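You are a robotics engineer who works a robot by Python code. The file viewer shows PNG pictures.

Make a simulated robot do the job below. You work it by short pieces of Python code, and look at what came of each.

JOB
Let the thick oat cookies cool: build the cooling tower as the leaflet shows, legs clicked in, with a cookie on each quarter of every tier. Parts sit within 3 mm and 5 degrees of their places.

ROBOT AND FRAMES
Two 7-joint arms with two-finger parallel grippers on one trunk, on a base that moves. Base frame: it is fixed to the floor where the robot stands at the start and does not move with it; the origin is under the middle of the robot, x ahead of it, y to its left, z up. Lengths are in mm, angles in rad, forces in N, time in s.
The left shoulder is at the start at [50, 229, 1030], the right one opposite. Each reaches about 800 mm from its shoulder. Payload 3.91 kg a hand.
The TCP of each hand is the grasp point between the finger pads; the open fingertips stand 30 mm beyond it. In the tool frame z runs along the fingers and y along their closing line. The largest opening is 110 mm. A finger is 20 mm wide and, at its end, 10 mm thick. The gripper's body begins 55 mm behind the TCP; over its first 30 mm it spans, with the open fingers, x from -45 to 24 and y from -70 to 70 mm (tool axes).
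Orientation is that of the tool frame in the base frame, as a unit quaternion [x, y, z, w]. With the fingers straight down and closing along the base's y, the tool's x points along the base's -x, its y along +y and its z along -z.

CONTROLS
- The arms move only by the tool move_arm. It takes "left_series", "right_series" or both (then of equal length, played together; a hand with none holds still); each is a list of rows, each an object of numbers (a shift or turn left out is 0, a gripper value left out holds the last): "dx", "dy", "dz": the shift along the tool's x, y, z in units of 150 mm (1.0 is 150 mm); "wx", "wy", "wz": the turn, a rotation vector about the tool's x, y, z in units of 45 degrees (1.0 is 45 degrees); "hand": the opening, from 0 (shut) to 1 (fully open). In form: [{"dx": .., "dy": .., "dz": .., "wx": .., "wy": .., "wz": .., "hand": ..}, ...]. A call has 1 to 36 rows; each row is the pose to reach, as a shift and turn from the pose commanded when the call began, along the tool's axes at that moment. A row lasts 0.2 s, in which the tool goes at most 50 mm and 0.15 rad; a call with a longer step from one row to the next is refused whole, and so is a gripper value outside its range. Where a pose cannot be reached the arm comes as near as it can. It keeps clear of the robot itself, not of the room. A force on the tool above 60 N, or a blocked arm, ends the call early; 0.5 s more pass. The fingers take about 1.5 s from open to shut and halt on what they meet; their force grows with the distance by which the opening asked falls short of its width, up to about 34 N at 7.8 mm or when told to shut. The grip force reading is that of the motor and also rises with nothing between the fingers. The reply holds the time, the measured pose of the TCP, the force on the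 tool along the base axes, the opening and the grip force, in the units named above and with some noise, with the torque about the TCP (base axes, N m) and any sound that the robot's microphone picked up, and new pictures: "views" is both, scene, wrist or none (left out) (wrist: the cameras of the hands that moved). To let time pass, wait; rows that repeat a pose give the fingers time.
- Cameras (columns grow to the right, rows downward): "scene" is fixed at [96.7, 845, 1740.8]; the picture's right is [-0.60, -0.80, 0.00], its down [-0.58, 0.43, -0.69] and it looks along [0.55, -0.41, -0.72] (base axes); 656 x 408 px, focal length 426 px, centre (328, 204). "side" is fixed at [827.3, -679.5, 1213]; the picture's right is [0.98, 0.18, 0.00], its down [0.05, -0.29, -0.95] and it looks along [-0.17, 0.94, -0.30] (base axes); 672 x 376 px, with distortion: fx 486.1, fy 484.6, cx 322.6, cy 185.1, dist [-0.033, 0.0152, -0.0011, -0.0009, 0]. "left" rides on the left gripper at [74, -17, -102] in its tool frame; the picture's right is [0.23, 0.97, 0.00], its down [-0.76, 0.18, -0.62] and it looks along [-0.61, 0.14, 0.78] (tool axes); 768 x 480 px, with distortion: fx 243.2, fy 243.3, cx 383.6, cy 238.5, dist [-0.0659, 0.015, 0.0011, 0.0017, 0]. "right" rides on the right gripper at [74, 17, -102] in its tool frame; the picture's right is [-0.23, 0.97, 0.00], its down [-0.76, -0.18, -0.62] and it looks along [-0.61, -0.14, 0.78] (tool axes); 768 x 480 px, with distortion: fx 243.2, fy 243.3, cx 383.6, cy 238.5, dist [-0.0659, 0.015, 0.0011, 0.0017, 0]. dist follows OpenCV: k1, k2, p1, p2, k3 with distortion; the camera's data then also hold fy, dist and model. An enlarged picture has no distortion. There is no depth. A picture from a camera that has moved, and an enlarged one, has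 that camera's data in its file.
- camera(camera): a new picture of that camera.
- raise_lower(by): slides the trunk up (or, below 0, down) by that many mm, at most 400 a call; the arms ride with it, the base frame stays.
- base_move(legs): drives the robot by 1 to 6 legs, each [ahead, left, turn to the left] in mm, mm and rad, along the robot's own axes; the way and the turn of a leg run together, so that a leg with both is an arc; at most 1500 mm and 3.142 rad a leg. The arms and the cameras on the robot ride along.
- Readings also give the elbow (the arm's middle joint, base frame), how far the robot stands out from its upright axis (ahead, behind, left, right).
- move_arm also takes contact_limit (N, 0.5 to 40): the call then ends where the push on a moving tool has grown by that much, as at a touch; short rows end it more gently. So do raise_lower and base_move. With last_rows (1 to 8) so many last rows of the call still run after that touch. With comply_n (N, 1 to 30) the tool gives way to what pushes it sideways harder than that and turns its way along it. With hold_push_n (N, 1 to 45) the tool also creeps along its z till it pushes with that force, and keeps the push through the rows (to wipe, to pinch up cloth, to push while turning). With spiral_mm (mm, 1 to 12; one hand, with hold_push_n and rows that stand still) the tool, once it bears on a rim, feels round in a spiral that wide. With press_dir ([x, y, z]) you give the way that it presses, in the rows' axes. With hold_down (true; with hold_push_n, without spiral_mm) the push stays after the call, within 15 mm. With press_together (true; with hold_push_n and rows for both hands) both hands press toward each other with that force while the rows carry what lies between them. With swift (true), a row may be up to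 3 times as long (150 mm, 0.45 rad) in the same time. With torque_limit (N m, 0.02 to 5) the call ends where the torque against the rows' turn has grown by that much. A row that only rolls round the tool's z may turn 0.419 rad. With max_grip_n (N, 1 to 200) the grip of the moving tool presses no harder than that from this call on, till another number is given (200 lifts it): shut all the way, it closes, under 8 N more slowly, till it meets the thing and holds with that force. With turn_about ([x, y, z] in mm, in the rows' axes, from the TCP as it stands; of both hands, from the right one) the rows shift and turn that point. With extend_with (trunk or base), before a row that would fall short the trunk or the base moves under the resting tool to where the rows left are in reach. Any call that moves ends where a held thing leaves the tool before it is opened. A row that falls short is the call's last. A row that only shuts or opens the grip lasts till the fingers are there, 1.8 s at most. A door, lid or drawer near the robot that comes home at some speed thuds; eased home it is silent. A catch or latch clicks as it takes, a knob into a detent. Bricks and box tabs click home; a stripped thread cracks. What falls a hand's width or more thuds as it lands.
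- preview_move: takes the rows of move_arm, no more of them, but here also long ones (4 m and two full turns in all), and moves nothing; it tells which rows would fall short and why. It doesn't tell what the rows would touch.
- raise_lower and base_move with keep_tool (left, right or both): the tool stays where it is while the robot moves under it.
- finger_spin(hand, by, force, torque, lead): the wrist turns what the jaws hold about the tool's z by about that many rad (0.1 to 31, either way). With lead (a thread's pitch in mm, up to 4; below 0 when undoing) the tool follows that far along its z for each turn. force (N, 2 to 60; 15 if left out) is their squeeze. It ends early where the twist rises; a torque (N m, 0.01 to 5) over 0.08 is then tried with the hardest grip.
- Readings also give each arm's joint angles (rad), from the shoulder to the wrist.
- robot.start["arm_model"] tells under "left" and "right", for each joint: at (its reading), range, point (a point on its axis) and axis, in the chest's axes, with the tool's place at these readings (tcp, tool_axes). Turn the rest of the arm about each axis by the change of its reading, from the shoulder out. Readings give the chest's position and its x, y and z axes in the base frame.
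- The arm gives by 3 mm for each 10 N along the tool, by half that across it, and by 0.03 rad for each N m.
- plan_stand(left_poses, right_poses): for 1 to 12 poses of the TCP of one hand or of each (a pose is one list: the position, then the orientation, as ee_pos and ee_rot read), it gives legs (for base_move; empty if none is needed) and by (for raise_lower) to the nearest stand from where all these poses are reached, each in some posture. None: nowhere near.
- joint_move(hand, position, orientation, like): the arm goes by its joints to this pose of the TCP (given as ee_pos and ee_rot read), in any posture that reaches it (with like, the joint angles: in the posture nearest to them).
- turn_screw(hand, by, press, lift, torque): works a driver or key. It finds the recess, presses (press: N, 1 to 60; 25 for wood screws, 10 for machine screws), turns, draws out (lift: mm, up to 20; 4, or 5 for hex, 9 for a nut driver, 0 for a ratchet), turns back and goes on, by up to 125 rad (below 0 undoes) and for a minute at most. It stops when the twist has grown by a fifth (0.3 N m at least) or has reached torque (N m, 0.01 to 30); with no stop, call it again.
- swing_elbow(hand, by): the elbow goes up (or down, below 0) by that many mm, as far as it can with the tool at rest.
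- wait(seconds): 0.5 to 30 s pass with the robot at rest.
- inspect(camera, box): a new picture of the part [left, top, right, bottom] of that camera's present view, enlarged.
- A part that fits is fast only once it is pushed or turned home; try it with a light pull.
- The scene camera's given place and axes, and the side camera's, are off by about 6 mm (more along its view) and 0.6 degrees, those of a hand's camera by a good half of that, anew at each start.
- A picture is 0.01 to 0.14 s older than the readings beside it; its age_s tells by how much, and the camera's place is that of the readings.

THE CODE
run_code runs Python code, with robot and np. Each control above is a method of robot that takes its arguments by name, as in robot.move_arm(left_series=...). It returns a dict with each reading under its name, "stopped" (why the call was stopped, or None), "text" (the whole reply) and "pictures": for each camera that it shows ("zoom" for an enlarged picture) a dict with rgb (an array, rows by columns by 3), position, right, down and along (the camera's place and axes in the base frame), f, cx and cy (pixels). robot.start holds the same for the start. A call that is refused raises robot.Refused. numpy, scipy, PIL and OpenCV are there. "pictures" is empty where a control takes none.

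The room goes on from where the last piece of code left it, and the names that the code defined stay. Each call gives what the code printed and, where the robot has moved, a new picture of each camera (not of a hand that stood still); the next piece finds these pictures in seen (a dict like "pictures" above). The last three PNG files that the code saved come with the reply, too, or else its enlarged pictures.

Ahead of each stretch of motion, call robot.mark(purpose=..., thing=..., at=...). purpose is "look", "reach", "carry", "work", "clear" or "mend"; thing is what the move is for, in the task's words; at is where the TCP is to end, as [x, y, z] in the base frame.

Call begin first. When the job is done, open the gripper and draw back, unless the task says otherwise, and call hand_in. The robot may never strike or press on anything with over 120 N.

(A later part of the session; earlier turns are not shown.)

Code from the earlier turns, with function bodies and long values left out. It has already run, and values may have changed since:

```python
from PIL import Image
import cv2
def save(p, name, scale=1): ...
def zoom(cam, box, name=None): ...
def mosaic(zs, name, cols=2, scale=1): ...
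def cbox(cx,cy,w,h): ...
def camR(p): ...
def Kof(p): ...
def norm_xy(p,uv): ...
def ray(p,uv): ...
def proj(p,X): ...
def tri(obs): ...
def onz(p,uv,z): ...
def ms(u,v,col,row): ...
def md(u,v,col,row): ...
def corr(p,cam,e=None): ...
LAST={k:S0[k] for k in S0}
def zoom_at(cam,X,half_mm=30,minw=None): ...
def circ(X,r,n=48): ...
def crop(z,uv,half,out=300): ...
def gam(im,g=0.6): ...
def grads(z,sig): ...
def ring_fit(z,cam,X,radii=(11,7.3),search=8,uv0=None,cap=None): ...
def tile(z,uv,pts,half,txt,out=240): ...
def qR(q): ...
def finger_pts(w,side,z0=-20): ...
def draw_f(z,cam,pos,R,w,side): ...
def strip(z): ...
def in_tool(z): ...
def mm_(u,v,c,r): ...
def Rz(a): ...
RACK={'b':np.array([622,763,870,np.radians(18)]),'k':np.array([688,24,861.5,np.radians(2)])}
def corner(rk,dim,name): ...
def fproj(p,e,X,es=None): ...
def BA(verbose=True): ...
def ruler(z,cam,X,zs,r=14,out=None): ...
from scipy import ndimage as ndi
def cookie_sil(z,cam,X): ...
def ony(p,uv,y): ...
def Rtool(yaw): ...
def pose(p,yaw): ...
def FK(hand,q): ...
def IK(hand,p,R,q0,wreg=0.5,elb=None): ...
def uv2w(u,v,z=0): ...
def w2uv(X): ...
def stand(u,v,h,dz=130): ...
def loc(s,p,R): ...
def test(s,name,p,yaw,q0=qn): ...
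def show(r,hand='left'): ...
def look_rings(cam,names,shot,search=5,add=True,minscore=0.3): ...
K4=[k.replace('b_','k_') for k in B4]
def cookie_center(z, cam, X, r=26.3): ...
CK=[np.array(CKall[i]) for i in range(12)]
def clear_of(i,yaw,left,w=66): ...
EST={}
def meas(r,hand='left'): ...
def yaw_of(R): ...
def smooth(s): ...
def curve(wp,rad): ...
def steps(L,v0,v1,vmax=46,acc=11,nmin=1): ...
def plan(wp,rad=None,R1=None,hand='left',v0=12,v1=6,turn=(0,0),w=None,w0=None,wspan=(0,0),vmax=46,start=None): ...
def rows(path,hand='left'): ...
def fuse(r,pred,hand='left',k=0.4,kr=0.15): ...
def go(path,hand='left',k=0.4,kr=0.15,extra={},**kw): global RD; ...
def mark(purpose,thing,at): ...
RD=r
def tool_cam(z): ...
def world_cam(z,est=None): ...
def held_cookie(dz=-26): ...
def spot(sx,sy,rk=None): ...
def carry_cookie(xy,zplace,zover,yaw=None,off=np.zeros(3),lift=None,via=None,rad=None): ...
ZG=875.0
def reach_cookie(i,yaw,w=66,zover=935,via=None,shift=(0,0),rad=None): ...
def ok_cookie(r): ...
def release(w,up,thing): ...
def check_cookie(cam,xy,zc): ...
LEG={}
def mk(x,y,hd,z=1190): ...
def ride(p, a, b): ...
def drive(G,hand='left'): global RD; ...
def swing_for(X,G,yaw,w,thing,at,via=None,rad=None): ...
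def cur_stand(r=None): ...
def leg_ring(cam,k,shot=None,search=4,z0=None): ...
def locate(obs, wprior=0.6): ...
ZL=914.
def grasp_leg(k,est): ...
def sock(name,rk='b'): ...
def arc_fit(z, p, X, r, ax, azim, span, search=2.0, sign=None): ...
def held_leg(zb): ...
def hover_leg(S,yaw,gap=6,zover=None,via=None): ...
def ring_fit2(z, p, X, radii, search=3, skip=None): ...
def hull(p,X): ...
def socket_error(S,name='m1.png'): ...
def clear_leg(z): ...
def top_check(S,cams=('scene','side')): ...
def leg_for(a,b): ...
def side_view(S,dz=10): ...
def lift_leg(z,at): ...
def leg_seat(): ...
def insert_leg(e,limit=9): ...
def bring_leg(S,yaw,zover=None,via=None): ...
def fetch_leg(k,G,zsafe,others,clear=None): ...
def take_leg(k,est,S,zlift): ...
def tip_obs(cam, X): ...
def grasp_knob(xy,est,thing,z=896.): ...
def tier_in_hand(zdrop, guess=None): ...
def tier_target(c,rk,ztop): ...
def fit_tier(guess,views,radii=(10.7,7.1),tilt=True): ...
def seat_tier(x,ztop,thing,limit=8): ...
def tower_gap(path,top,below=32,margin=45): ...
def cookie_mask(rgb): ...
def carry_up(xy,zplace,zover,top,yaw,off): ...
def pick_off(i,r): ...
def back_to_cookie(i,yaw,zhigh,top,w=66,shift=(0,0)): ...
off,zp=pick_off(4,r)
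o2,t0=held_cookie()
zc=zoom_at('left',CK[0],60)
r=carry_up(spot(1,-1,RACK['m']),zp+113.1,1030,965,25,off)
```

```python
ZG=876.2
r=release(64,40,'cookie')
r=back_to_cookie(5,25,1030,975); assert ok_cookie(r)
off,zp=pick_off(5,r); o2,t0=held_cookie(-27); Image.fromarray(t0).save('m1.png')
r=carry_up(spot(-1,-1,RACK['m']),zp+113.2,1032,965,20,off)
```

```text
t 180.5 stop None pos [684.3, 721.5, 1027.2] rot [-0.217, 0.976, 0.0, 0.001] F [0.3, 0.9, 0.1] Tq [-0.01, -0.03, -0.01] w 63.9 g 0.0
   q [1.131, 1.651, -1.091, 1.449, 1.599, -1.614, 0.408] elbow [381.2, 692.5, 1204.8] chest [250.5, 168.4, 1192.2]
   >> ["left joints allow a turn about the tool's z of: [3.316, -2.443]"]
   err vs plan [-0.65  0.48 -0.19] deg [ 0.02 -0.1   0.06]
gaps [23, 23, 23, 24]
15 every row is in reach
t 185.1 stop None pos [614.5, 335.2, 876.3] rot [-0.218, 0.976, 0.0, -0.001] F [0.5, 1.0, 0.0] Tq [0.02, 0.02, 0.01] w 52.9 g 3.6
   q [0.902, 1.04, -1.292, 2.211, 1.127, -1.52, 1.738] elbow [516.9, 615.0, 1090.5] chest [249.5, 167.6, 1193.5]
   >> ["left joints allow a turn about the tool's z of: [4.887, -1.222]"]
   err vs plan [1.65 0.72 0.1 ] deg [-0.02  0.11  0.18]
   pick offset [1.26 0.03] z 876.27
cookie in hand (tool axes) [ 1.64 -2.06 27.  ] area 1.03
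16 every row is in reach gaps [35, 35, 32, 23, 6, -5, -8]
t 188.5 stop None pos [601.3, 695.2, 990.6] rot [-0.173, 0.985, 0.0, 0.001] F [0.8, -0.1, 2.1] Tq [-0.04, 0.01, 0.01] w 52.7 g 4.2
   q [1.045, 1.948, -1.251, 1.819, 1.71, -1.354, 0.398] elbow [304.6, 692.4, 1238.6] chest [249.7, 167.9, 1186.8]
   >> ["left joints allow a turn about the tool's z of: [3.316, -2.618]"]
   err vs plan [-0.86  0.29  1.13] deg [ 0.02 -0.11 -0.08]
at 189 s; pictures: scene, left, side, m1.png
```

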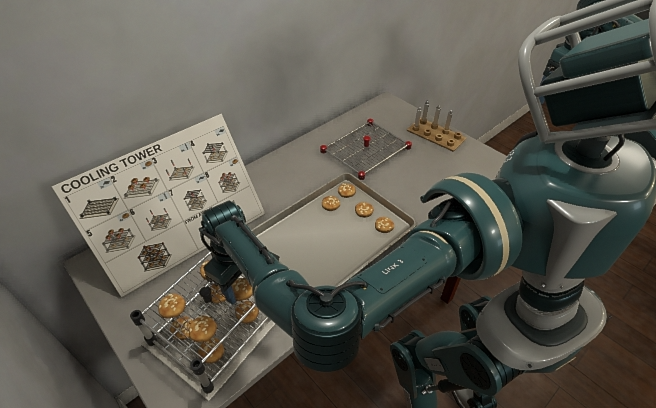

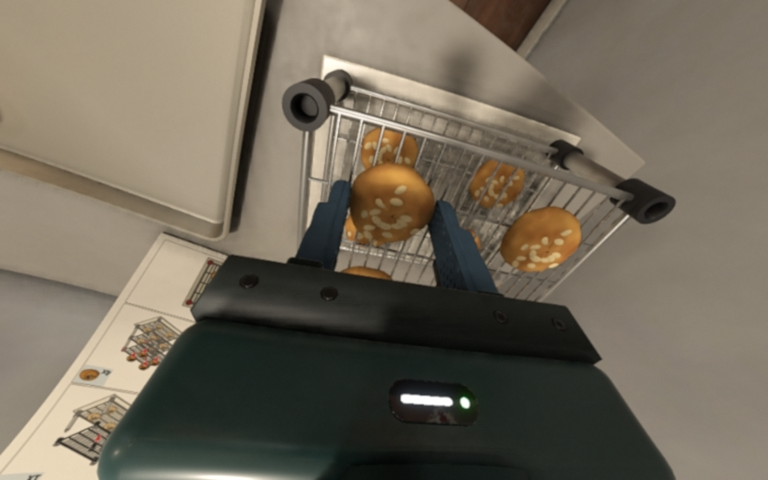

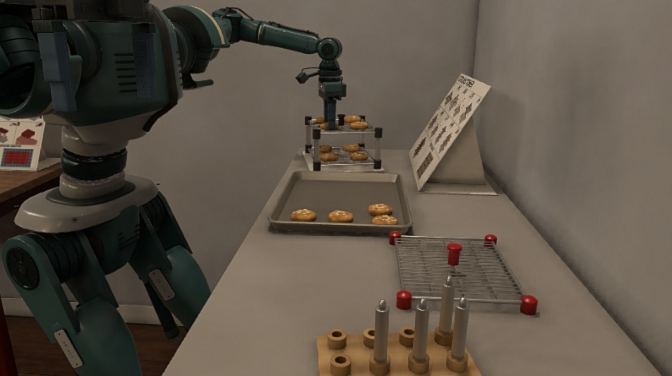

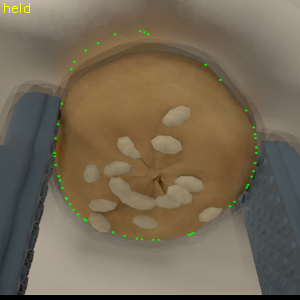

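```python
r=release(64,50,'cookie')
G2=mk(297,0,-25.5)
a=cur_stand(); X=np.r_[LEG['b2'][:2],990]; t=ride(X,G2,a); yw=np.radians(-5)-G2['h']+a['h']
q0=np.array(RD['left_joint angles'])
q1=test(a,'hover',t,yw,np.array([1.9,0.2,-2.0,1.2,1.8,-1.2,1.3]))
e0=EST['left'][0]-(a['c']+Rz(a['h'])@FK('left',q0)[0]); print('model error',e0)
for s in np.linspace(0,1,11):
    p,R,pts=FK('left',q0+(q1-q0)*s); pw=a['c']+Rz(a['h'])@p; tip=a['c']+Rz(a['h'])@(p+R[:,2]*30)
    print(pw.round(),'tip z',tip[2].round(),'tilt',np.degrees(np.arccos(np.clip(-R[2,2],-1,1))).round(),'elbow',(a['c']+Rz(a['h'])@pts[3]).round())
```

```text
t 190.1 stop None pos [600.6, 695.0, 1040.9] rot [-0.173, 0.985, 0.0, 0.001] F [0.6, 0.5, 0.1] Tq [0.02, -0.03, 0.01] w 63.7 g 0.1
   q [1.063, 1.969, -1.114, 1.812, 1.751, -1.506, 0.394] elbow [300.4, 688.7, 1245.7] chest [249.7, 167.9, 1186.7]
   >> ["left joints allow a turn about the tool's z of: [3.316, -2.618]"]
   err vs plan [-1.22 -0.02  0.98] deg [ 0.02 -0.1  -0.07]
hover      d= 540 dir= -21 err=0.0 q=[ 1.78  0.13 -1.98  1.11  1.93 -1.33  1.25] margin=0.53 elbow=[ 641.  358. 1243.]
model error [1.18 0.78 0.2 ]
[ 600.  694. 1040.] tip z 1010.0 tilt 0.0 elbow [ 300.  689. 1245.]
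[ 646.  652. 1005.] tip z 975.0 tilt 7.0 elbow [ 347.  695. 1213.]
[688. 600. 978.] tip z 949.0 tilt 12.0 elbow [ 399.  690. 1188.]
[726. 540. 961.] tip z 932.0 tilt 16.0 elbow [ 451.  674. 1171.]
[757. 477. 950.] tip z 922.0 tilt 18.0 elbow [ 501.  648. 1162.]
[780. 411. 947.] tip z 919.0 tilt 19.0 elbow [ 547.  613. 1162.]
[797. 346. 949.] tip z 921.0 tilt 18.0 elbow [ 586.  570. 1169.]
[806. 282. 955.] tip z 927.0 tilt 16.0 elbow [ 616.  522. 1182.]
[809. 222. 965.] tip z 935.0 tilt 12.0 elbow [ 636.  469. 1200.]
[808. 165. 976.] tip z 947.0 tilt 6.0 elbow [ 644.  413. 1222.]
[802. 112. 990.] tip z 960.0 tilt 0.0 elbow [ 641.  358. 1243.]
at 190 s; pictures: scene, left, side
```

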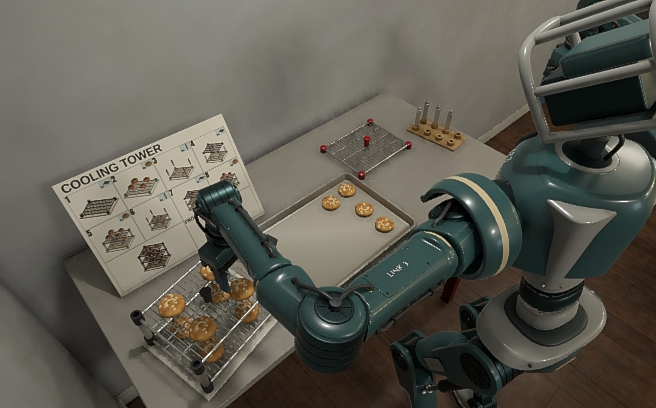

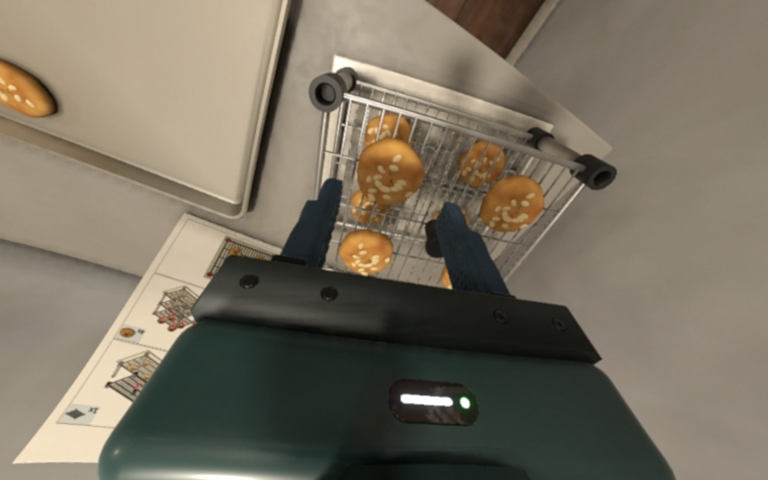

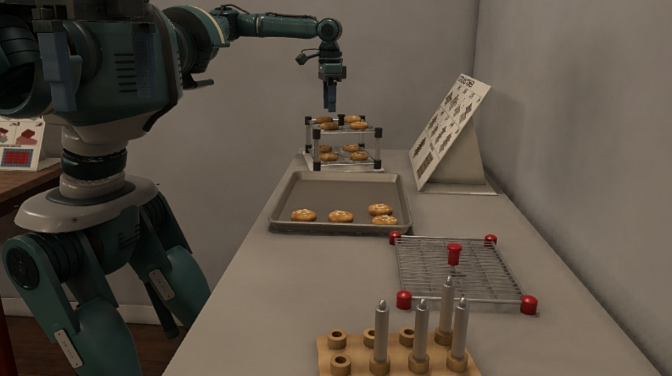

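```python
def arrive_leg(k,others):
    LAST['left']=robot.camera(camera='left')['pictures']['left']
    obs=[];tl=[]
    for kk in [k]+others:
        X=LEG[kk]+[0,0,.5]; z=zoom_at('left',X,20); uv,s,sc_,pts=ring_fit(z,'left',X,(7.4,),search=4); p=corr(z,'left')
        print('  ',kk,(onz(p,uv,X[2])-X)[:2],'scale %.3f score %.2f'%(s,sc_))
        tl.append(tile(z,uv,pts,14*z['f']/np.dot(X-p['position'],p['along']),kk))
        if sc_>0.33 and abs(s-1)<0.04: obs.append((z,uv,X))
        else: assert kk!=k
    est=locate(obs); assert np.linalg.norm(est[0]-EST['left'][0])<3.5
    return est,tl
p0=EST['left'][0]; X=np.r_[LEG['b2'][:2],983]; t=ride(X,G2,cur_stand()); v=p0+(t-p0)*0.35; v[2]=1040
r=swing_for(X,G2,-5,34,'leg',np.r_[LEG['b2'][:2],ZL],via=[v]); assert not r['stopped']
r=robot.swing_elbow(hand='left',by=150); RD=r; show(r); fuse(r,EST['left'])
r=drive(G2); assert not r['stopped']
est,tl=arrive_leg('b2',['b1','a0'])
LAST['scene']=robot.camera(camera='scene')['pictures']['scene'];LAST['side']=robot.camera(camera='side')['pictures']['side']
x,tl2=fit_tier(RACK['m'],[('scene',k) for k in K4],tilt=False)
z=zoom_at('scene',np.r_[RACK['m'][:2],955],130)
im=gam(z['rgb']).copy()
for s in [(1,1),(1,-1),(-1,1),(-1,-1)]:
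    for u in proj(corr(z,'scene'),circ(np.r_[spot(*s,RACK['m']),962],27)): cv2.circle(im,tuple((u*8).astype(int)),5,(0,255,0),-1,cv2.LINE_AA,3)
mosaic([im],'m1.png',1,2); mosaic(tl+tl2,'m2.png',7)
```

```text
17 every row is in reach
t 193.9 stop None pos [801.8, 112.6, 981.7] rot [-0.1, 0.995, 0.002, 0.003] F [-0.3, 0.5, -0.9] Tq [0.03, 0.0, 0.01] w 33.6 g 0.0
   q [1.391, 0.157, -1.292, 1.11, 1.293, -1.712, 1.272] elbow [643.5, 363.5, 1139.2] chest [249.5, 167.5, 1185.2]
   >> ["left joints allow a turn about the tool's z of: [4.189, -1.745]"]
   err vs plan [ 0.2  1.  -1.3] deg [ 0.26 -0.32  0.42]
t 195.8 stop None pos [801.4, 112.4, 981.4] rot [-0.094, 0.996, -0.002, 0.0] F [0.0, 0.1, 0.6] Tq [-0.04, 0.0, 0.02] w 33.6 g 0.1
   q [1.937, 0.017, -2.337, 1.112, 2.302, -1.136, 1.131] elbow [625.4, 331.5, 1285.4] chest [249.3, 169.6, 1187.9]
   err vs plan [-0.26  0.5  -1.21] deg [-0.27  0.03 -0.34]
t 197.8 stop None pos [809.8, -206.7, 981.9] rot [0.048, 0.999, -0.002, 0.0] F [0.0, 0.3, 0.5] Tq [-0.04, 0.02, 0.05] w 33.6 g 0.0
   q [1.957, 0.007, -2.367, 1.114, 2.34, -1.127, 1.115] elbow [699.2, 48.1, 1288.2] chest [295.4, 1.3, 1184.5]
   stand [ 295.4    1.3 1184.5] -25.73 wanted [297.   0.] -25.5
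   err vs plan [ 0.45  2.1  -0.23] deg [-0.22  0.05 -0.28]
   b2 [ 0.42 -0.66] scale 1.002 score 0.44
   b1 [ 0.15 -0.47] scale 0.998 score 0.56
   a0 [ 7.23 -1.25] scale 0.981 score 0.09
   located [ 809.74 -208.09  982.42] shift from estimate [ 0.07 -0.76  0.45] res [ 0.12 -0.14 -0.19  0.15] yaw -5.43 tilt [ 0.01 -0.17]
   tier [625.51 761.17 964.9 ] yaw 17.90 tilt [0. 0.] off base [-0.39 -0.63] -0.03 deg res 0.04 n 4
at 198 s; pictures: scene, right, left, side, m1.png, m2.png
```

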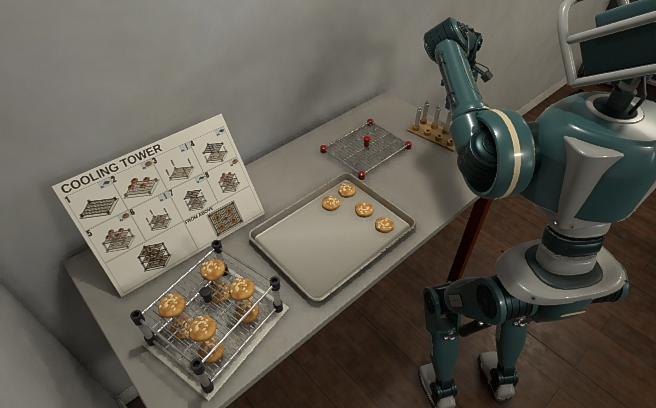

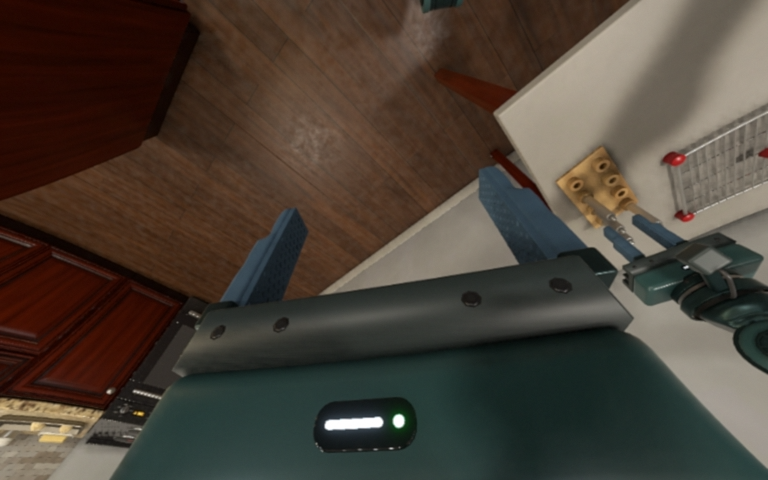

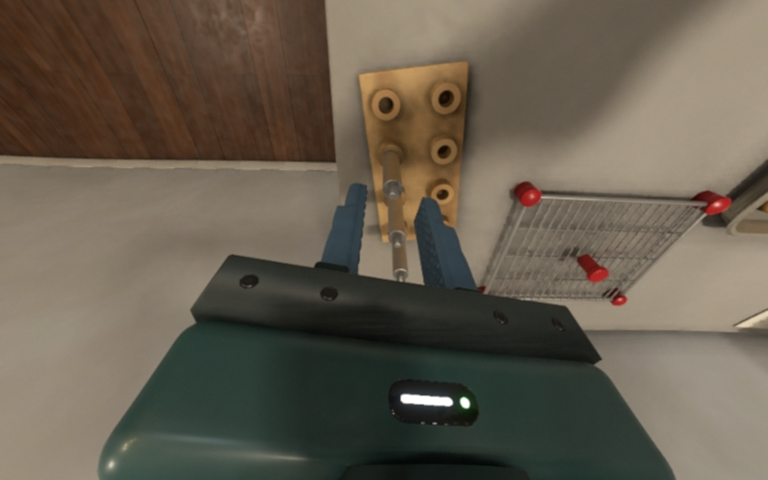

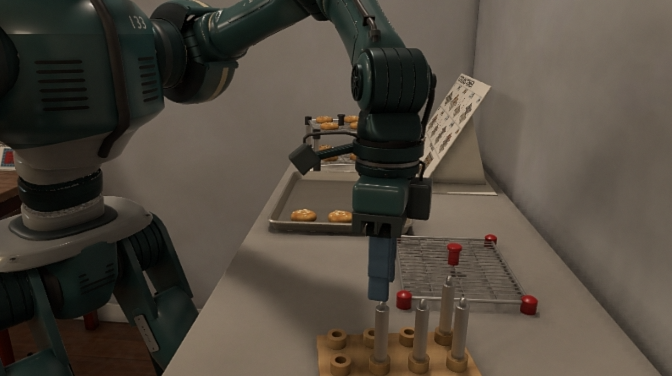

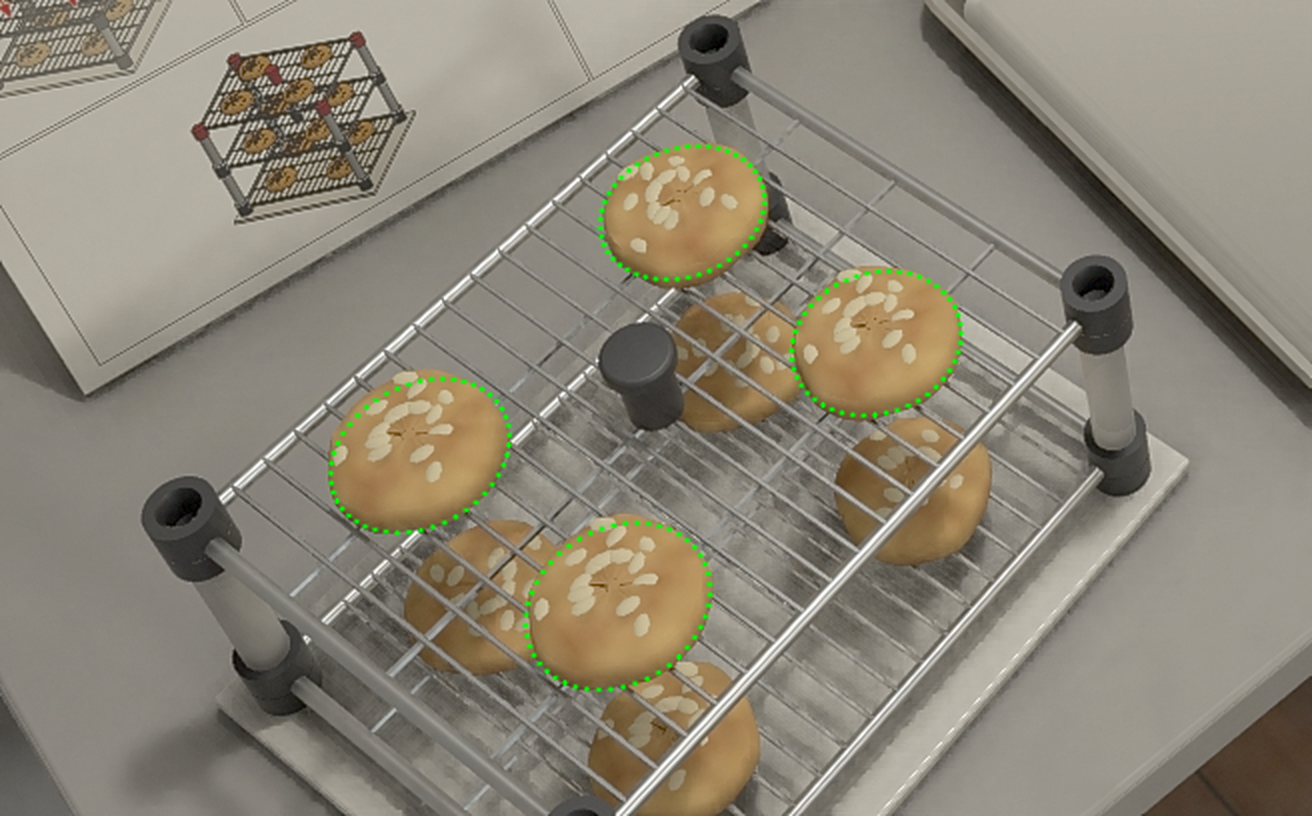

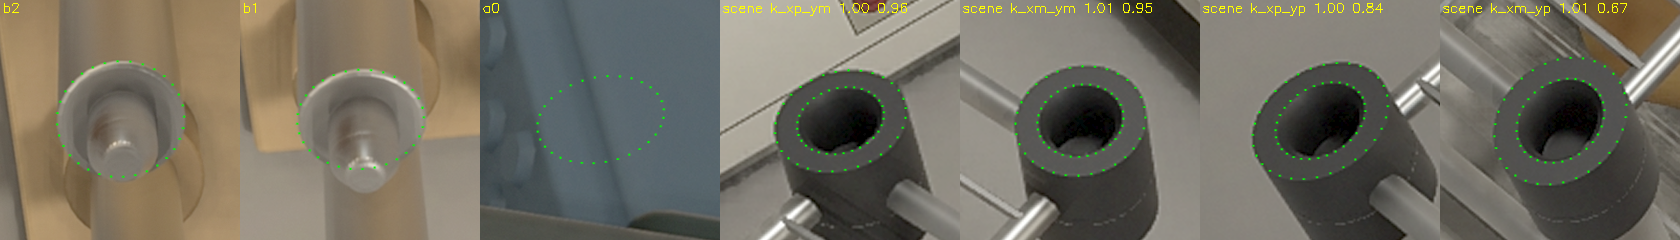

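```python
RACK['m']=np.r_[625.55,761.2,964.8,np.radians(17.9)]
S=sock('m_xp_yp','m')
tl2=take_leg('b2',est,S,1065); mosaic(tl2,'m1.png',2)
```

```text
t 200.6 stop None pos [809.6, -206.5, 915.8] rot [0.048, 0.999, -0.002, 0.0] F [-0.4, 0.5, -0.4] Tq [0.02, -0.02, -0.03] w 13.7 g 34.5
   q [1.754, 0.059, -2.227, 1.082, 2.08, -1.115, 1.196] elbow [717.8, 51.9, 1227.0] chest [294.1, -0.1, 1185.0]
   >> ["left joints allow a turn about the tool's z of: [4.189, -1.92]"]
   err vs plan [-2.2   0.24  1.8 ] deg [-0.23  0.01 -0.08]
t 203.0 stop None pos [810.3, -207.0, 1064.7] rot [0.048, 0.999, -0.002, 0.0] F [-0.9, 0.6, -0.7] Tq [0.01, 0.02, 0.02] w 13.7 g 34.0
   q [1.965, 0.112, -2.047, 1.082, 2.126, -1.407, 1.182] elbow [707.9, 74.8, 1291.3] chest [295.4, -0.9, 1181.7]
   >> ["left joints allow a turn about the tool's z of: [4.189, -1.92]"]
   err vs plan [-0.62 -0.36 -0.3 ] deg [-0.19  0.01 -0.07]
   side view: zb 53.4, x offset 0.4, score 6.13
   leg body end [-0.6  -0.12 53.43] score 2.14
   leg peg end [-0.71 -0.07 64.73] score 2.16
   leg top [ -1.45   0.28 -10.57] score 1.93
at 203 s; pictures: scene, left, side, m1.png
```

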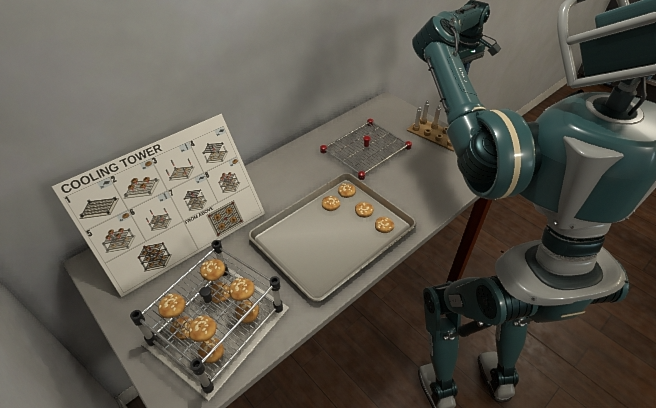

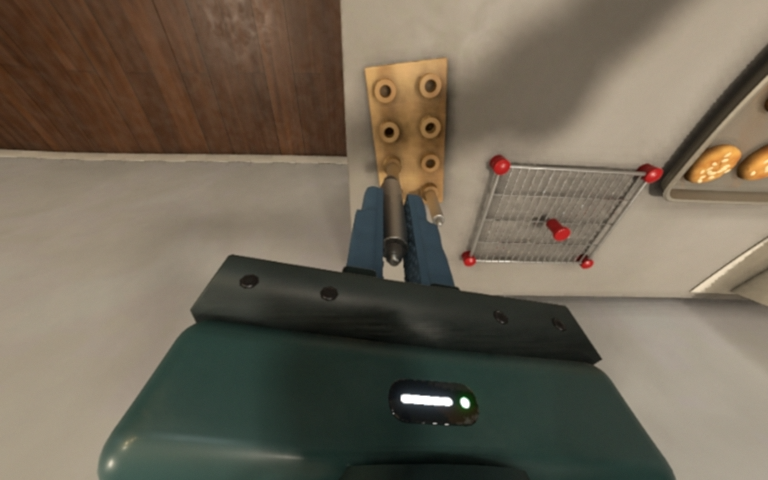

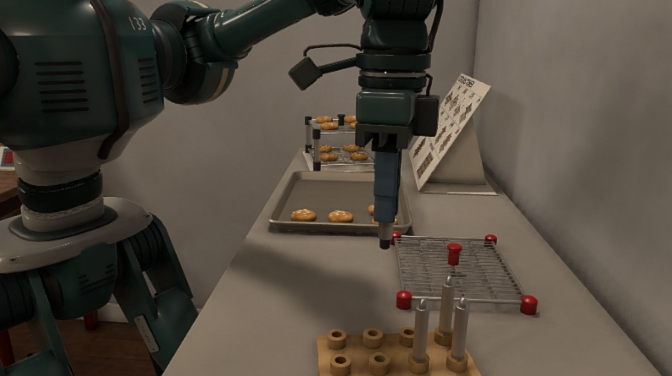

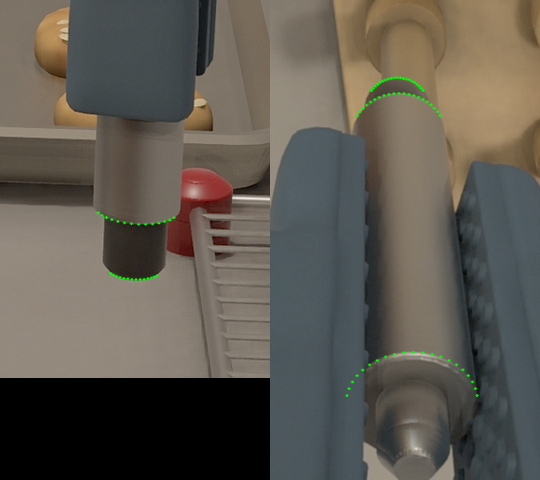

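```python
r=bring_leg(S,22,zover=1072)
```

```text
t 206.1 stop None pos [815.9, 302.8, 1064.9] rot [-0.183, 0.983, 0.0, 0.001] F [0.3, -0.4, -0.6] Tq [0.01, -0.01, -0.01] w 13.7 g 33.4
   q [1.963, 0.11, -2.047, 1.08, 2.124, -1.408, 1.182] elbow [598.7, 504.7, 1292.1] chest [261.1, 256.7, 1181.2]
   stand [ 261.1  256.7 1181.2] 0.85 wanted [262. 252.] 0.0
   err vs plan [ 1.84 -0.59 -0.01] deg [ 0.08 -0.09 -0.06]
18 every row is in reach
t 210.1 stop None pos [674.2, 895.2, 1035.7] rot [-0.191, 0.982, 0.002, -0.001] F [0.2, 0.0, 0.4] Tq [0.02, 0.01, 0.02] w 13.7 g 34.0
   q [2.117, 1.297, -2.183, 1.037, 1.731, -1.574, 0.066] elbow [395.7, 781.7, 1224.5] chest [260.9, 256.8, 1179.8]
   >> ["left joints allow a turn about the tool's z of: [2.967, -2.793]"]
   err vs plan [-0.11  0.44  0.07] deg [0.2  0.16 0.01]
   leg body end [-0.61 -0.13 53.43] score 2.87
   leg peg end [-0.59 -0.14 64.73] score 3.18
   leg top [ -1.98   0.46 -10.57] score 1.61
   socket - peg [ 2.23 -0.21 -6.03] score 1.07 n 124
t 212.2 stop stopped in row 8 (left hand): the force on the tool changed by as much as was asked; the commanded pose now lies on the row's line, as far along as the tool got pos [676.3, 894.8, 1018.6] rot [-0.191, 0.982, 0.001, -0.001] F [-1.8, 2.3, 2.4] Tq [0.03, 0.06, -0.01] w 13.7 g 33.9
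   q [2.065, 1.295, -2.176, 1.035, 1.747, -1.529, 0.066] elbow [398.1, 781.9, 1218.1] chest [260.6, 256.7, 1179.7]
   >> ["left joints allow a turn about the tool's z of: [2.967, -2.967]", 'heard: snap', "stopped in row 8 (left hand): the force on the tool changed by as much as was asked; the commanded pose now lies on the row's line, as far along as the tool got"]
   err vs plan [0.14 0.05 7.37] deg [0.06 0.11 0.01]
went down 17.1 of 17.4 SNAP
at 212 s; pictures: scene, right, left, side, m1.png
```

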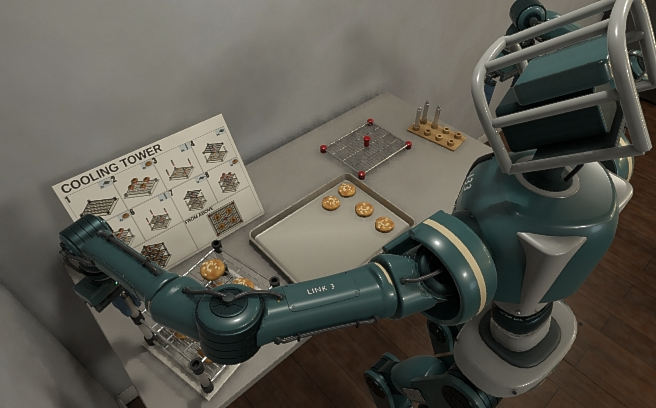

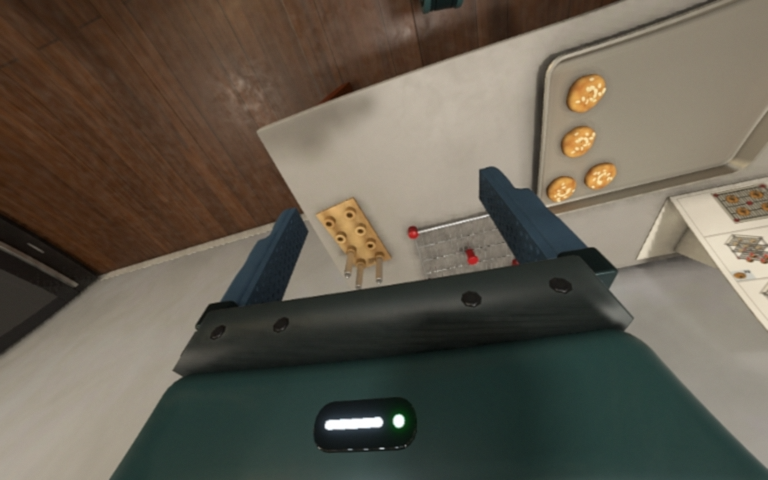

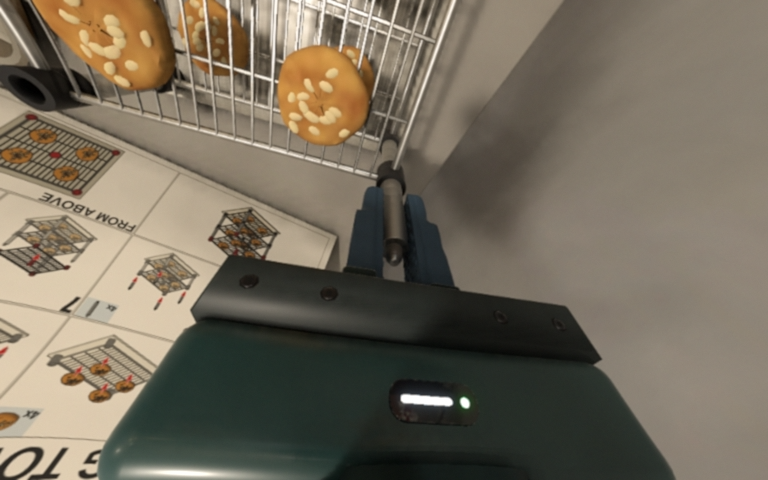

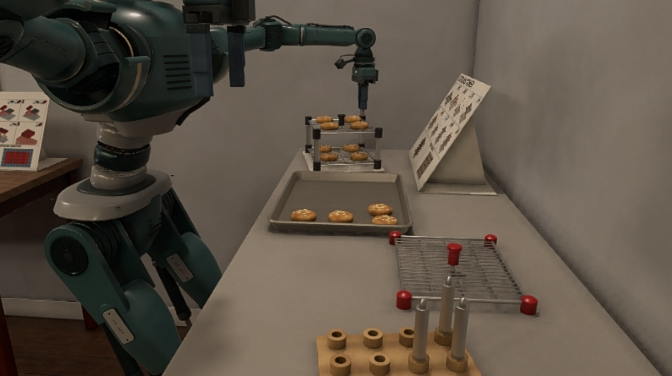

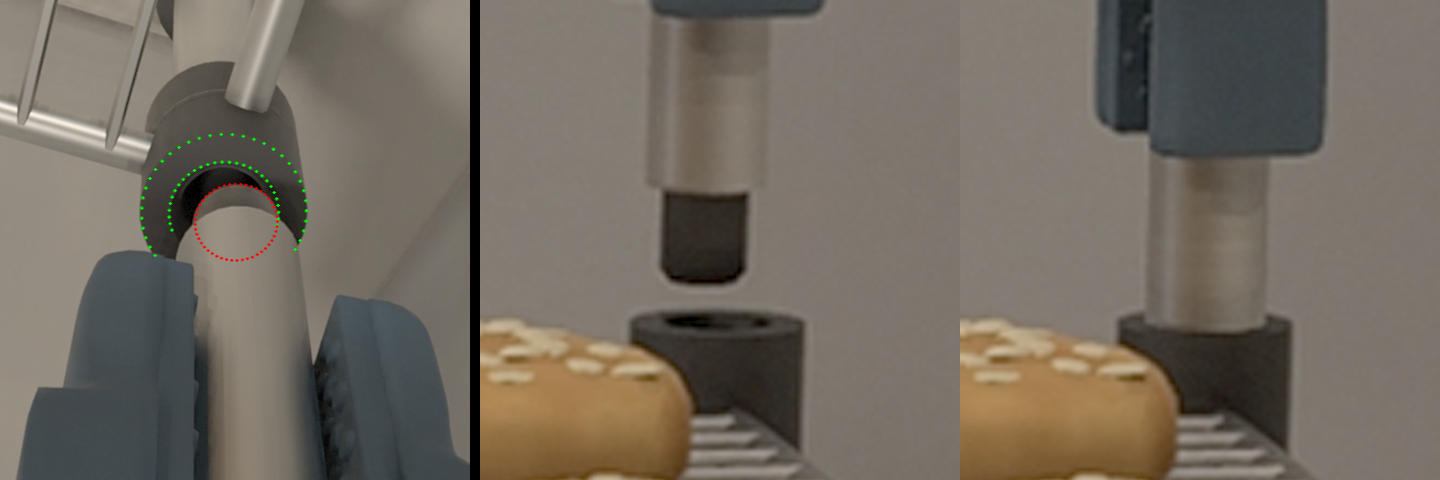

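```python
def fetch_leg2(k,G,others):
    p0=EST['left'][0]; X=np.r_[LEG[k][:2],983]; t=ride(X,G,cur_stand()); d=(t-p0)[:2]/np.linalg.norm((t-p0)[:2])
    s=next(s for s in range(0,700,5) if not tower_gap([(np.r_[p0[:2]+d*s,0],0,0)],0,0,25))
    v=np.r_[p0[:2]+d*max(s,40),p0[2]]
    r=swing_for(X,G,-5,34,'leg',np.r_[LEG[k][:2],ZL],via=[v],rad=[35]); assert not r['stopped']
    r=drive(G); assert not r['stopped']
    return arrive_leg(k,others)
def insert_leg(e,limit=9):
    p0,R0=EST['left']; dxy=np.r_[(e[:2]+0.55*R0[:2,0])*0.9,0]; D=-e[2]+11.4
    ds=[min(3.5,D-12),D-9.5,D-6,D-3,D-0.5,D+2,D+4.5,D+7]
    mark('work','leg',p0+dxy-[0,0,D])
    r=go([(p0+dxy+[0,0,-d],R0,None) for d in ds],contact_limit=limit)
    print('went down %.1f of %.1f'%(p0[2]-r['left_ee_pos'][2],D),'SNAP' if 'snap' in r['text'] else 'no snap'); return r
r=clear_leg(1085)
est,tl=fetch_leg2('b1',G2,['b0','a0'])
LAST['scene']=robot.camera(camera='scene')['pictures']['scene']
x,tl3=fit_tier(RACK['m'],[('scene',k) for k in ('k_xp_ym','k_xm_ym','k_xm_yp')],tilt=False); RACK['m'][[0,1,3]]=x[[0,1,3]]
S=sock('m_xm_yp','m')
tl2=take_leg('b1',est,S,1065); mosaic(tl2+tl,'m1.png',5)
```

```text
t 214.4 stop None pos [673.9, 895.5, 1084.2] rot [-0.191, 0.982, -0.001, 0.0] F [0.8, -0.2, 0.3] Tq [-0.03, 0.01, -0.02] w 29.7 g 0.0
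   q [2.168, 1.264, -2.103, 0.983, 1.691, -1.7, 0.049] elbow [400.6, 777.4, 1234.1] chest [260.9, 256.8, 1179.8]
   >> ["left joints allow a turn about the tool's z of: [2.967, -2.967]"]
   err vs plan [-2.4  0.7 -0.8] deg [-0.15 -0.06  0.01]
17 every row is in reach
t 218.2 stop None pos [848.0, 327.8, 983.5] rot [-0.188, 0.982, 0.003, 0.0] F [0.4, 0.2, 0.2] Tq [0.01, -0.01, -0.02] w 33.9 g 0.1
   q [1.703, 0.126, -1.908, 0.925, 1.869, -1.403, 1.114] elbow [615.7, 512.1, 1217.9] chest [261.9, 256.4, 1183.0]
   >> ["left joints allow a turn about the tool's z of: [4.014, -1.92]"]
   err vs plan [-0.84 -0.88  0.5 ] deg [0.34 0.06 0.32]
t 221.3 stop None pos [848.9, -210.1, 983.7] rot [0.05, 0.999, 0.001, 0.001] F [0.2, 0.5, 0.1] Tq [0.02, 0.02, -0.01] w 33.9 g 0.0
   q [1.703, 0.129, -1.908, 0.932, 1.869, -1.4, 1.115] elbow [726.0, 63.4, 1218.1] chest [294.7, -4.4, 1183.6]
   stand [ 294.7   -4.4 1183.6] -26.27 wanted [297.   0.] -25.5
   err vs plan [-0.8  -2.31  0.55] deg [ 0.06 -0.11 -0.01]
   b1 [-1.53 -0.89] scale 0.936 score 0.40
Traceback (most recent call last):
  File "code67", line 15, in <module>
    est,tl=fetch_leg2('b1',G2,['b0','a0'])
           ~~~~~~~~~~^^^^^^^^^^^^^^^^^^^^^
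  File "code67", line 7, in fetch_leg2
    return arrive_leg(k,others)
  File "code64", line 9, in arrive_leg
    else: assert kk!=k
                 ^^^^^
AssertionError
at 221 s; pictures: scene, right, left, side, 456_zoom.png
```

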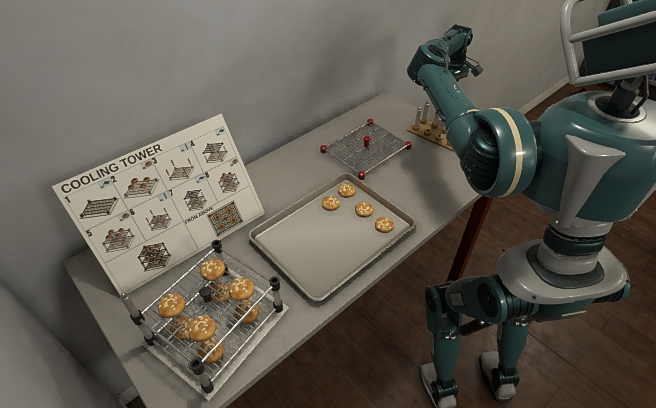

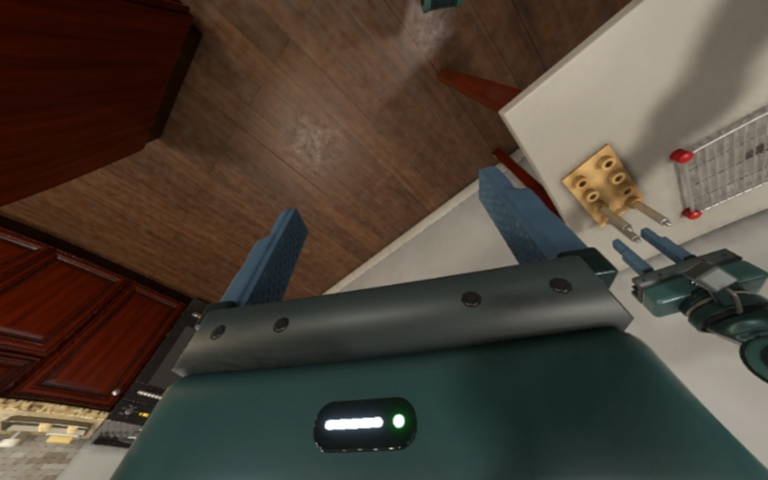

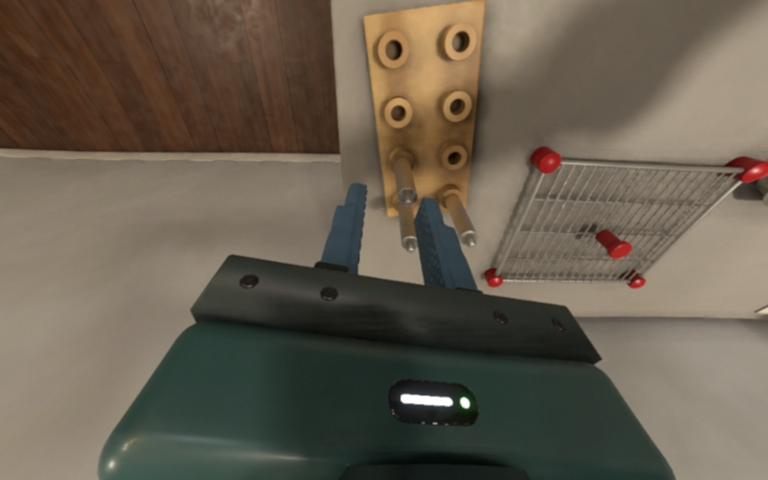

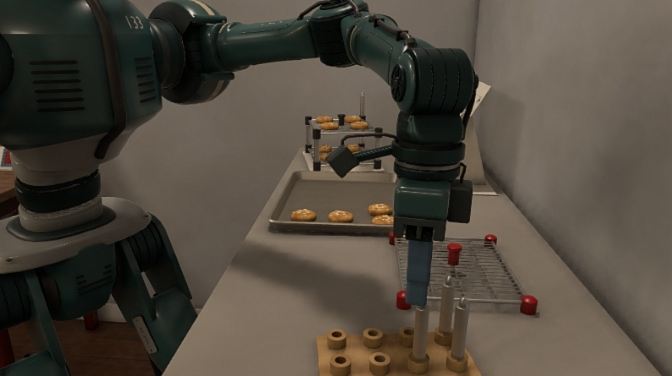

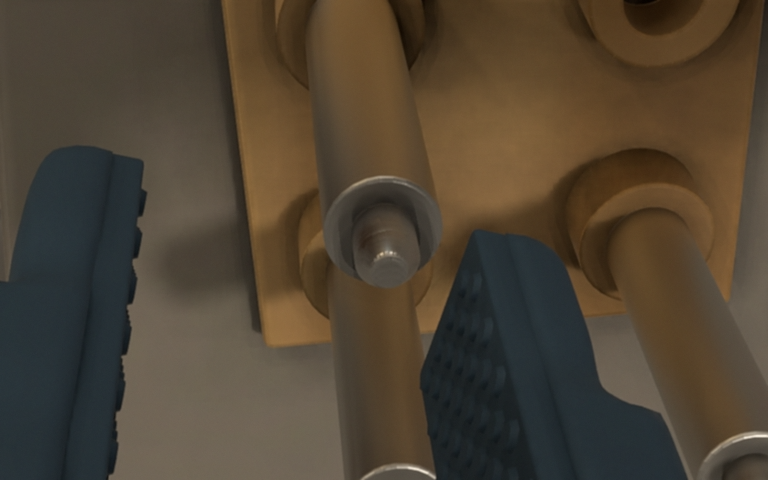

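```python
def arrive_leg(k,others):
    LAST['left']=robot.camera(camera='left')['pictures']['left']
    obs=[];tl=[]
    for kk in [k]+others:
        X=LEG[kk]+[0,0,.5]; z=zoom_at('left',X,20); uv,s,sc_,pts=ring_fit(z,'left',X,(7.4,),search=4); p=corr(z,'left')
        print('  ',kk,(onz(p,uv,X[2])-X)[:2],'scale %.3f score %.2f'%(s,sc_))
        tl.append(tile(z,uv,pts,14*z['f']/np.dot(X-p['position'],p['along']),kk))
        if sc_>0.33 and -0.08<s-1<0.04: obs.append((z,uv,X))
        else: assert kk!=k
    est=locate(obs); assert np.linalg.norm(est[0]-EST['left'][0])<3.5
    return est,tl
def grasp_leg(k,est):
    EST['left']=est; p0=est[0]; t=np.r_[LEG[k][:2],ZL]; R1=Rtool(yaw_of(est[1]))
    path=plan([np.r_[t[:2],p0[2]-11],t],[(8,12)],R1,v0=10,v1=5,vmax=24,turn=(0,30))
    mark('reach','leg',t); return go(path+[(t,R1,0)],max_grip_n=200)
est,tl=arrive_leg('b1',['b0','a0'])
LAST['scene']=robot.camera(camera='scene')['pictures']['scene']
x,tl3=fit_tier(RACK['m'],[('scene',k) for k in ('k_xp_ym','k_xm_ym','k_xm_yp')],tilt=False); RACK['m'][[0,1,3]]=x[[0,1,3]]
S=sock('m_xm_yp','m')
tl2=take_leg('b1',est,S,1065); mosaic(tl2+tl,'m1.png',5)
```

```text
b1 [-1.54 -0.9 ] scale 0.935 score 0.40
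   b0 [-2.18  0.04] scale 1.017 score 0.61
   a0 [-1.75 -0.48] scale 1.018 score 0.55
   located [ 848.07 -209.94  983.4 ] shift from estimate [-1.07 -0.53 -0.13] res [ 0.46 -0.13 -0.5   0.21  0.02 -0.08] yaw -5.7 tilt [0.06 0.12]
   tier [626.   761.43 964.87] yaw 17.71 tilt [-0.  0.] off base [ 0.1  -0.38] -0.22 deg res 0.03 n 3
t 223.4 stop None pos [854.9, -195.8, 912.4] rot [0.05, 0.999, 0.001, 0.001] F [0.6, -0.5, 0.8] Tq [0.01, 0.03, 0.01] w 13.5 g 33.9
   q [1.578, 0.145, -1.923, 0.911, 1.794, -1.302, 1.094] elbow [728.0, 64.7, 1179.6] chest [294.7, -4.4, 1183.6]
   >> ["left joints allow a turn about the tool's z of: [4.014, -1.92]"]
   err vs plan [-0.84  0.78 -1.6 ] deg [ 0.11 -0.12 -0.03]
t 225.7 stop None pos [855.8, -197.2, 1065.5] rot [0.05, 0.999, 0.001, 0.0] F [0.5, -1.0, 0.6] Tq [-0.02, 0.01, -0.01] w 13.5 g 34.0
   q [1.834, 0.155, -1.861, 0.913, 1.923, -1.543, 1.075] elbow [720.2, 72.3, 1259.1] chest [294.8, -4.5, 1183.4]
   >> ["left joints allow a turn about the tool's z of: [4.014, -1.92]"]
   err vs plan [ 0.39 -0.93  0.5 ] deg [ 0.1   0.01 -0.02]
   side view: zb 51.6, x offset 0.6, score 5.90
   leg body end [ 0.31 -0.21 51.62] score 2.10
   leg peg end [ 0.25 -0.17 62.92] score 2.03
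   leg top [ -0.59   0.18 -12.38] score 1.92
at 226 s; pictures: scene, left, side, m1.png
```

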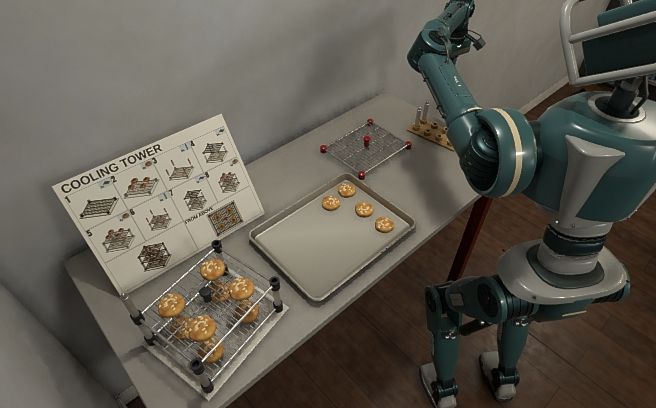

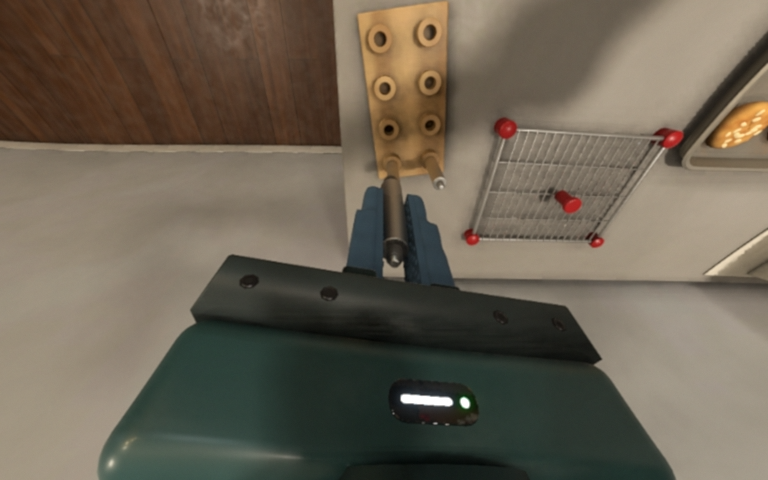

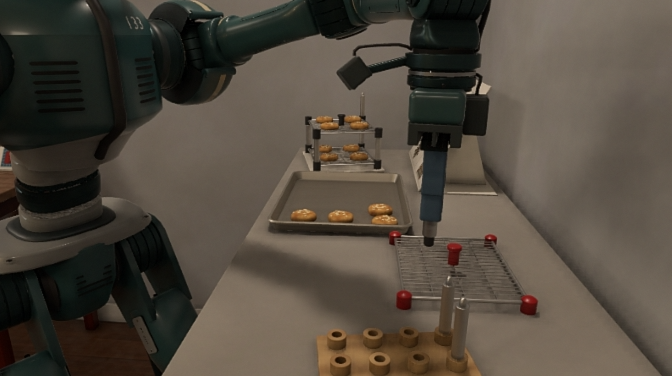

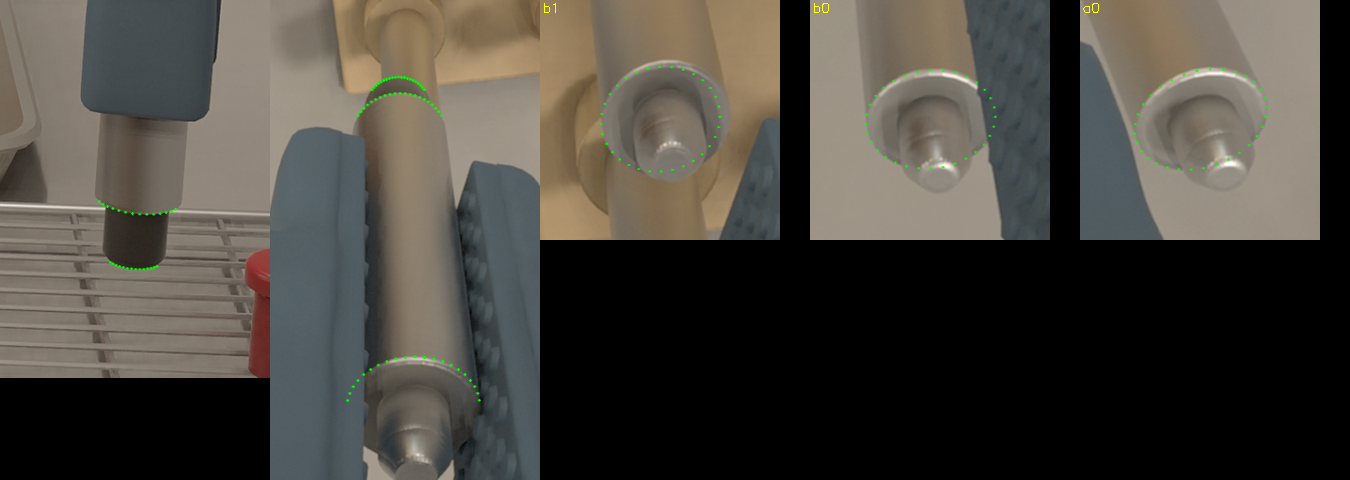

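```python
r=bring_leg(S,25,zover=1072)
```

```text
t 228.7 stop None pos [850.2, 330.5, 1065.5] rot [-0.184, 0.983, 0.002, 0.001] F [-0.5, -0.8, -0.3] Tq [-0.02, 0.01, -0.02] w 13.5 g 34.1
   q [1.833, 0.155, -1.861, 0.913, 1.923, -1.543, 1.075] elbow [606.0, 511.1, 1258.3] chest [260.9, 249.7, 1183.9]
   stand [ 260.9  249.7 1183.9] 0.5 wanted [262. 252.] 0.0
   err vs plan [ 2.18 -0.33  0.35] deg [ 0.21 -0.07  0.14]
18 every row is in reach
t 233.4 stop None pos [508.0, 842.9, 1035.1] rot [-0.218, 0.976, -0.002, -0.002] F [0.5, -0.4, 0.3] Tq [0.0, 0.0, 0.0] w 13.5 g 34.8
   q [1.806, 1.916, -1.583, 1.768, 1.536, -1.794, 0.278] elbow [223.1, 775.5, 1156.7] chest [260.4, 249.3, 1179.6]
   >> ["left joints allow a turn about the tool's z of: [3.142, -2.618]"]
   err vs plan [-0.25  1.22  1.28] deg [-0.27  0.17  0.18]
   leg body end [ 0.28 -0.19 51.62] score 2.69
   leg peg end [ 0.36 -0.18 62.92] score 3.10
   leg top [ -0.66   0.16 -12.38] score 2.12
   socket - peg [ 0.23 -0.51 -6.51] score 1.05 n 125
t 235.6 stop stopped in row 8 (left hand): the force on the tool changed by as much as was asked; the commanded pose now lies on the row's line, as far along as the tool got pos [509.6, 841.1, 1017.8] rot [-0.217, 0.976, 0.001, 0.001] F [-0.7, 0.3, 1.1] Tq [-0.02, -0.02, 0.02] w 13.5 g 33.7
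   q [1.78, 1.93, -1.62, 1.785, 1.529, -1.73, 0.283] elbow [218.4, 776.8, 1161.0] chest [260.4, 249.3, 1179.5]
   >> ["left joints allow a turn about the tool's z of: [3.142, -2.618]", 'heard: snap', "stopped in row 8 (left hand): the force on the tool changed by as much as was asked; the commanded pose now lies on the row's line, as far along as the tool got"]
   err vs plan [ 1.69 -0.4   8.38] deg [ 0.18 -0.11  0.04]
went down 16.5 of 17.9 SNAP
at 236 s; pictures: scene, right, left, side, m1.png
```

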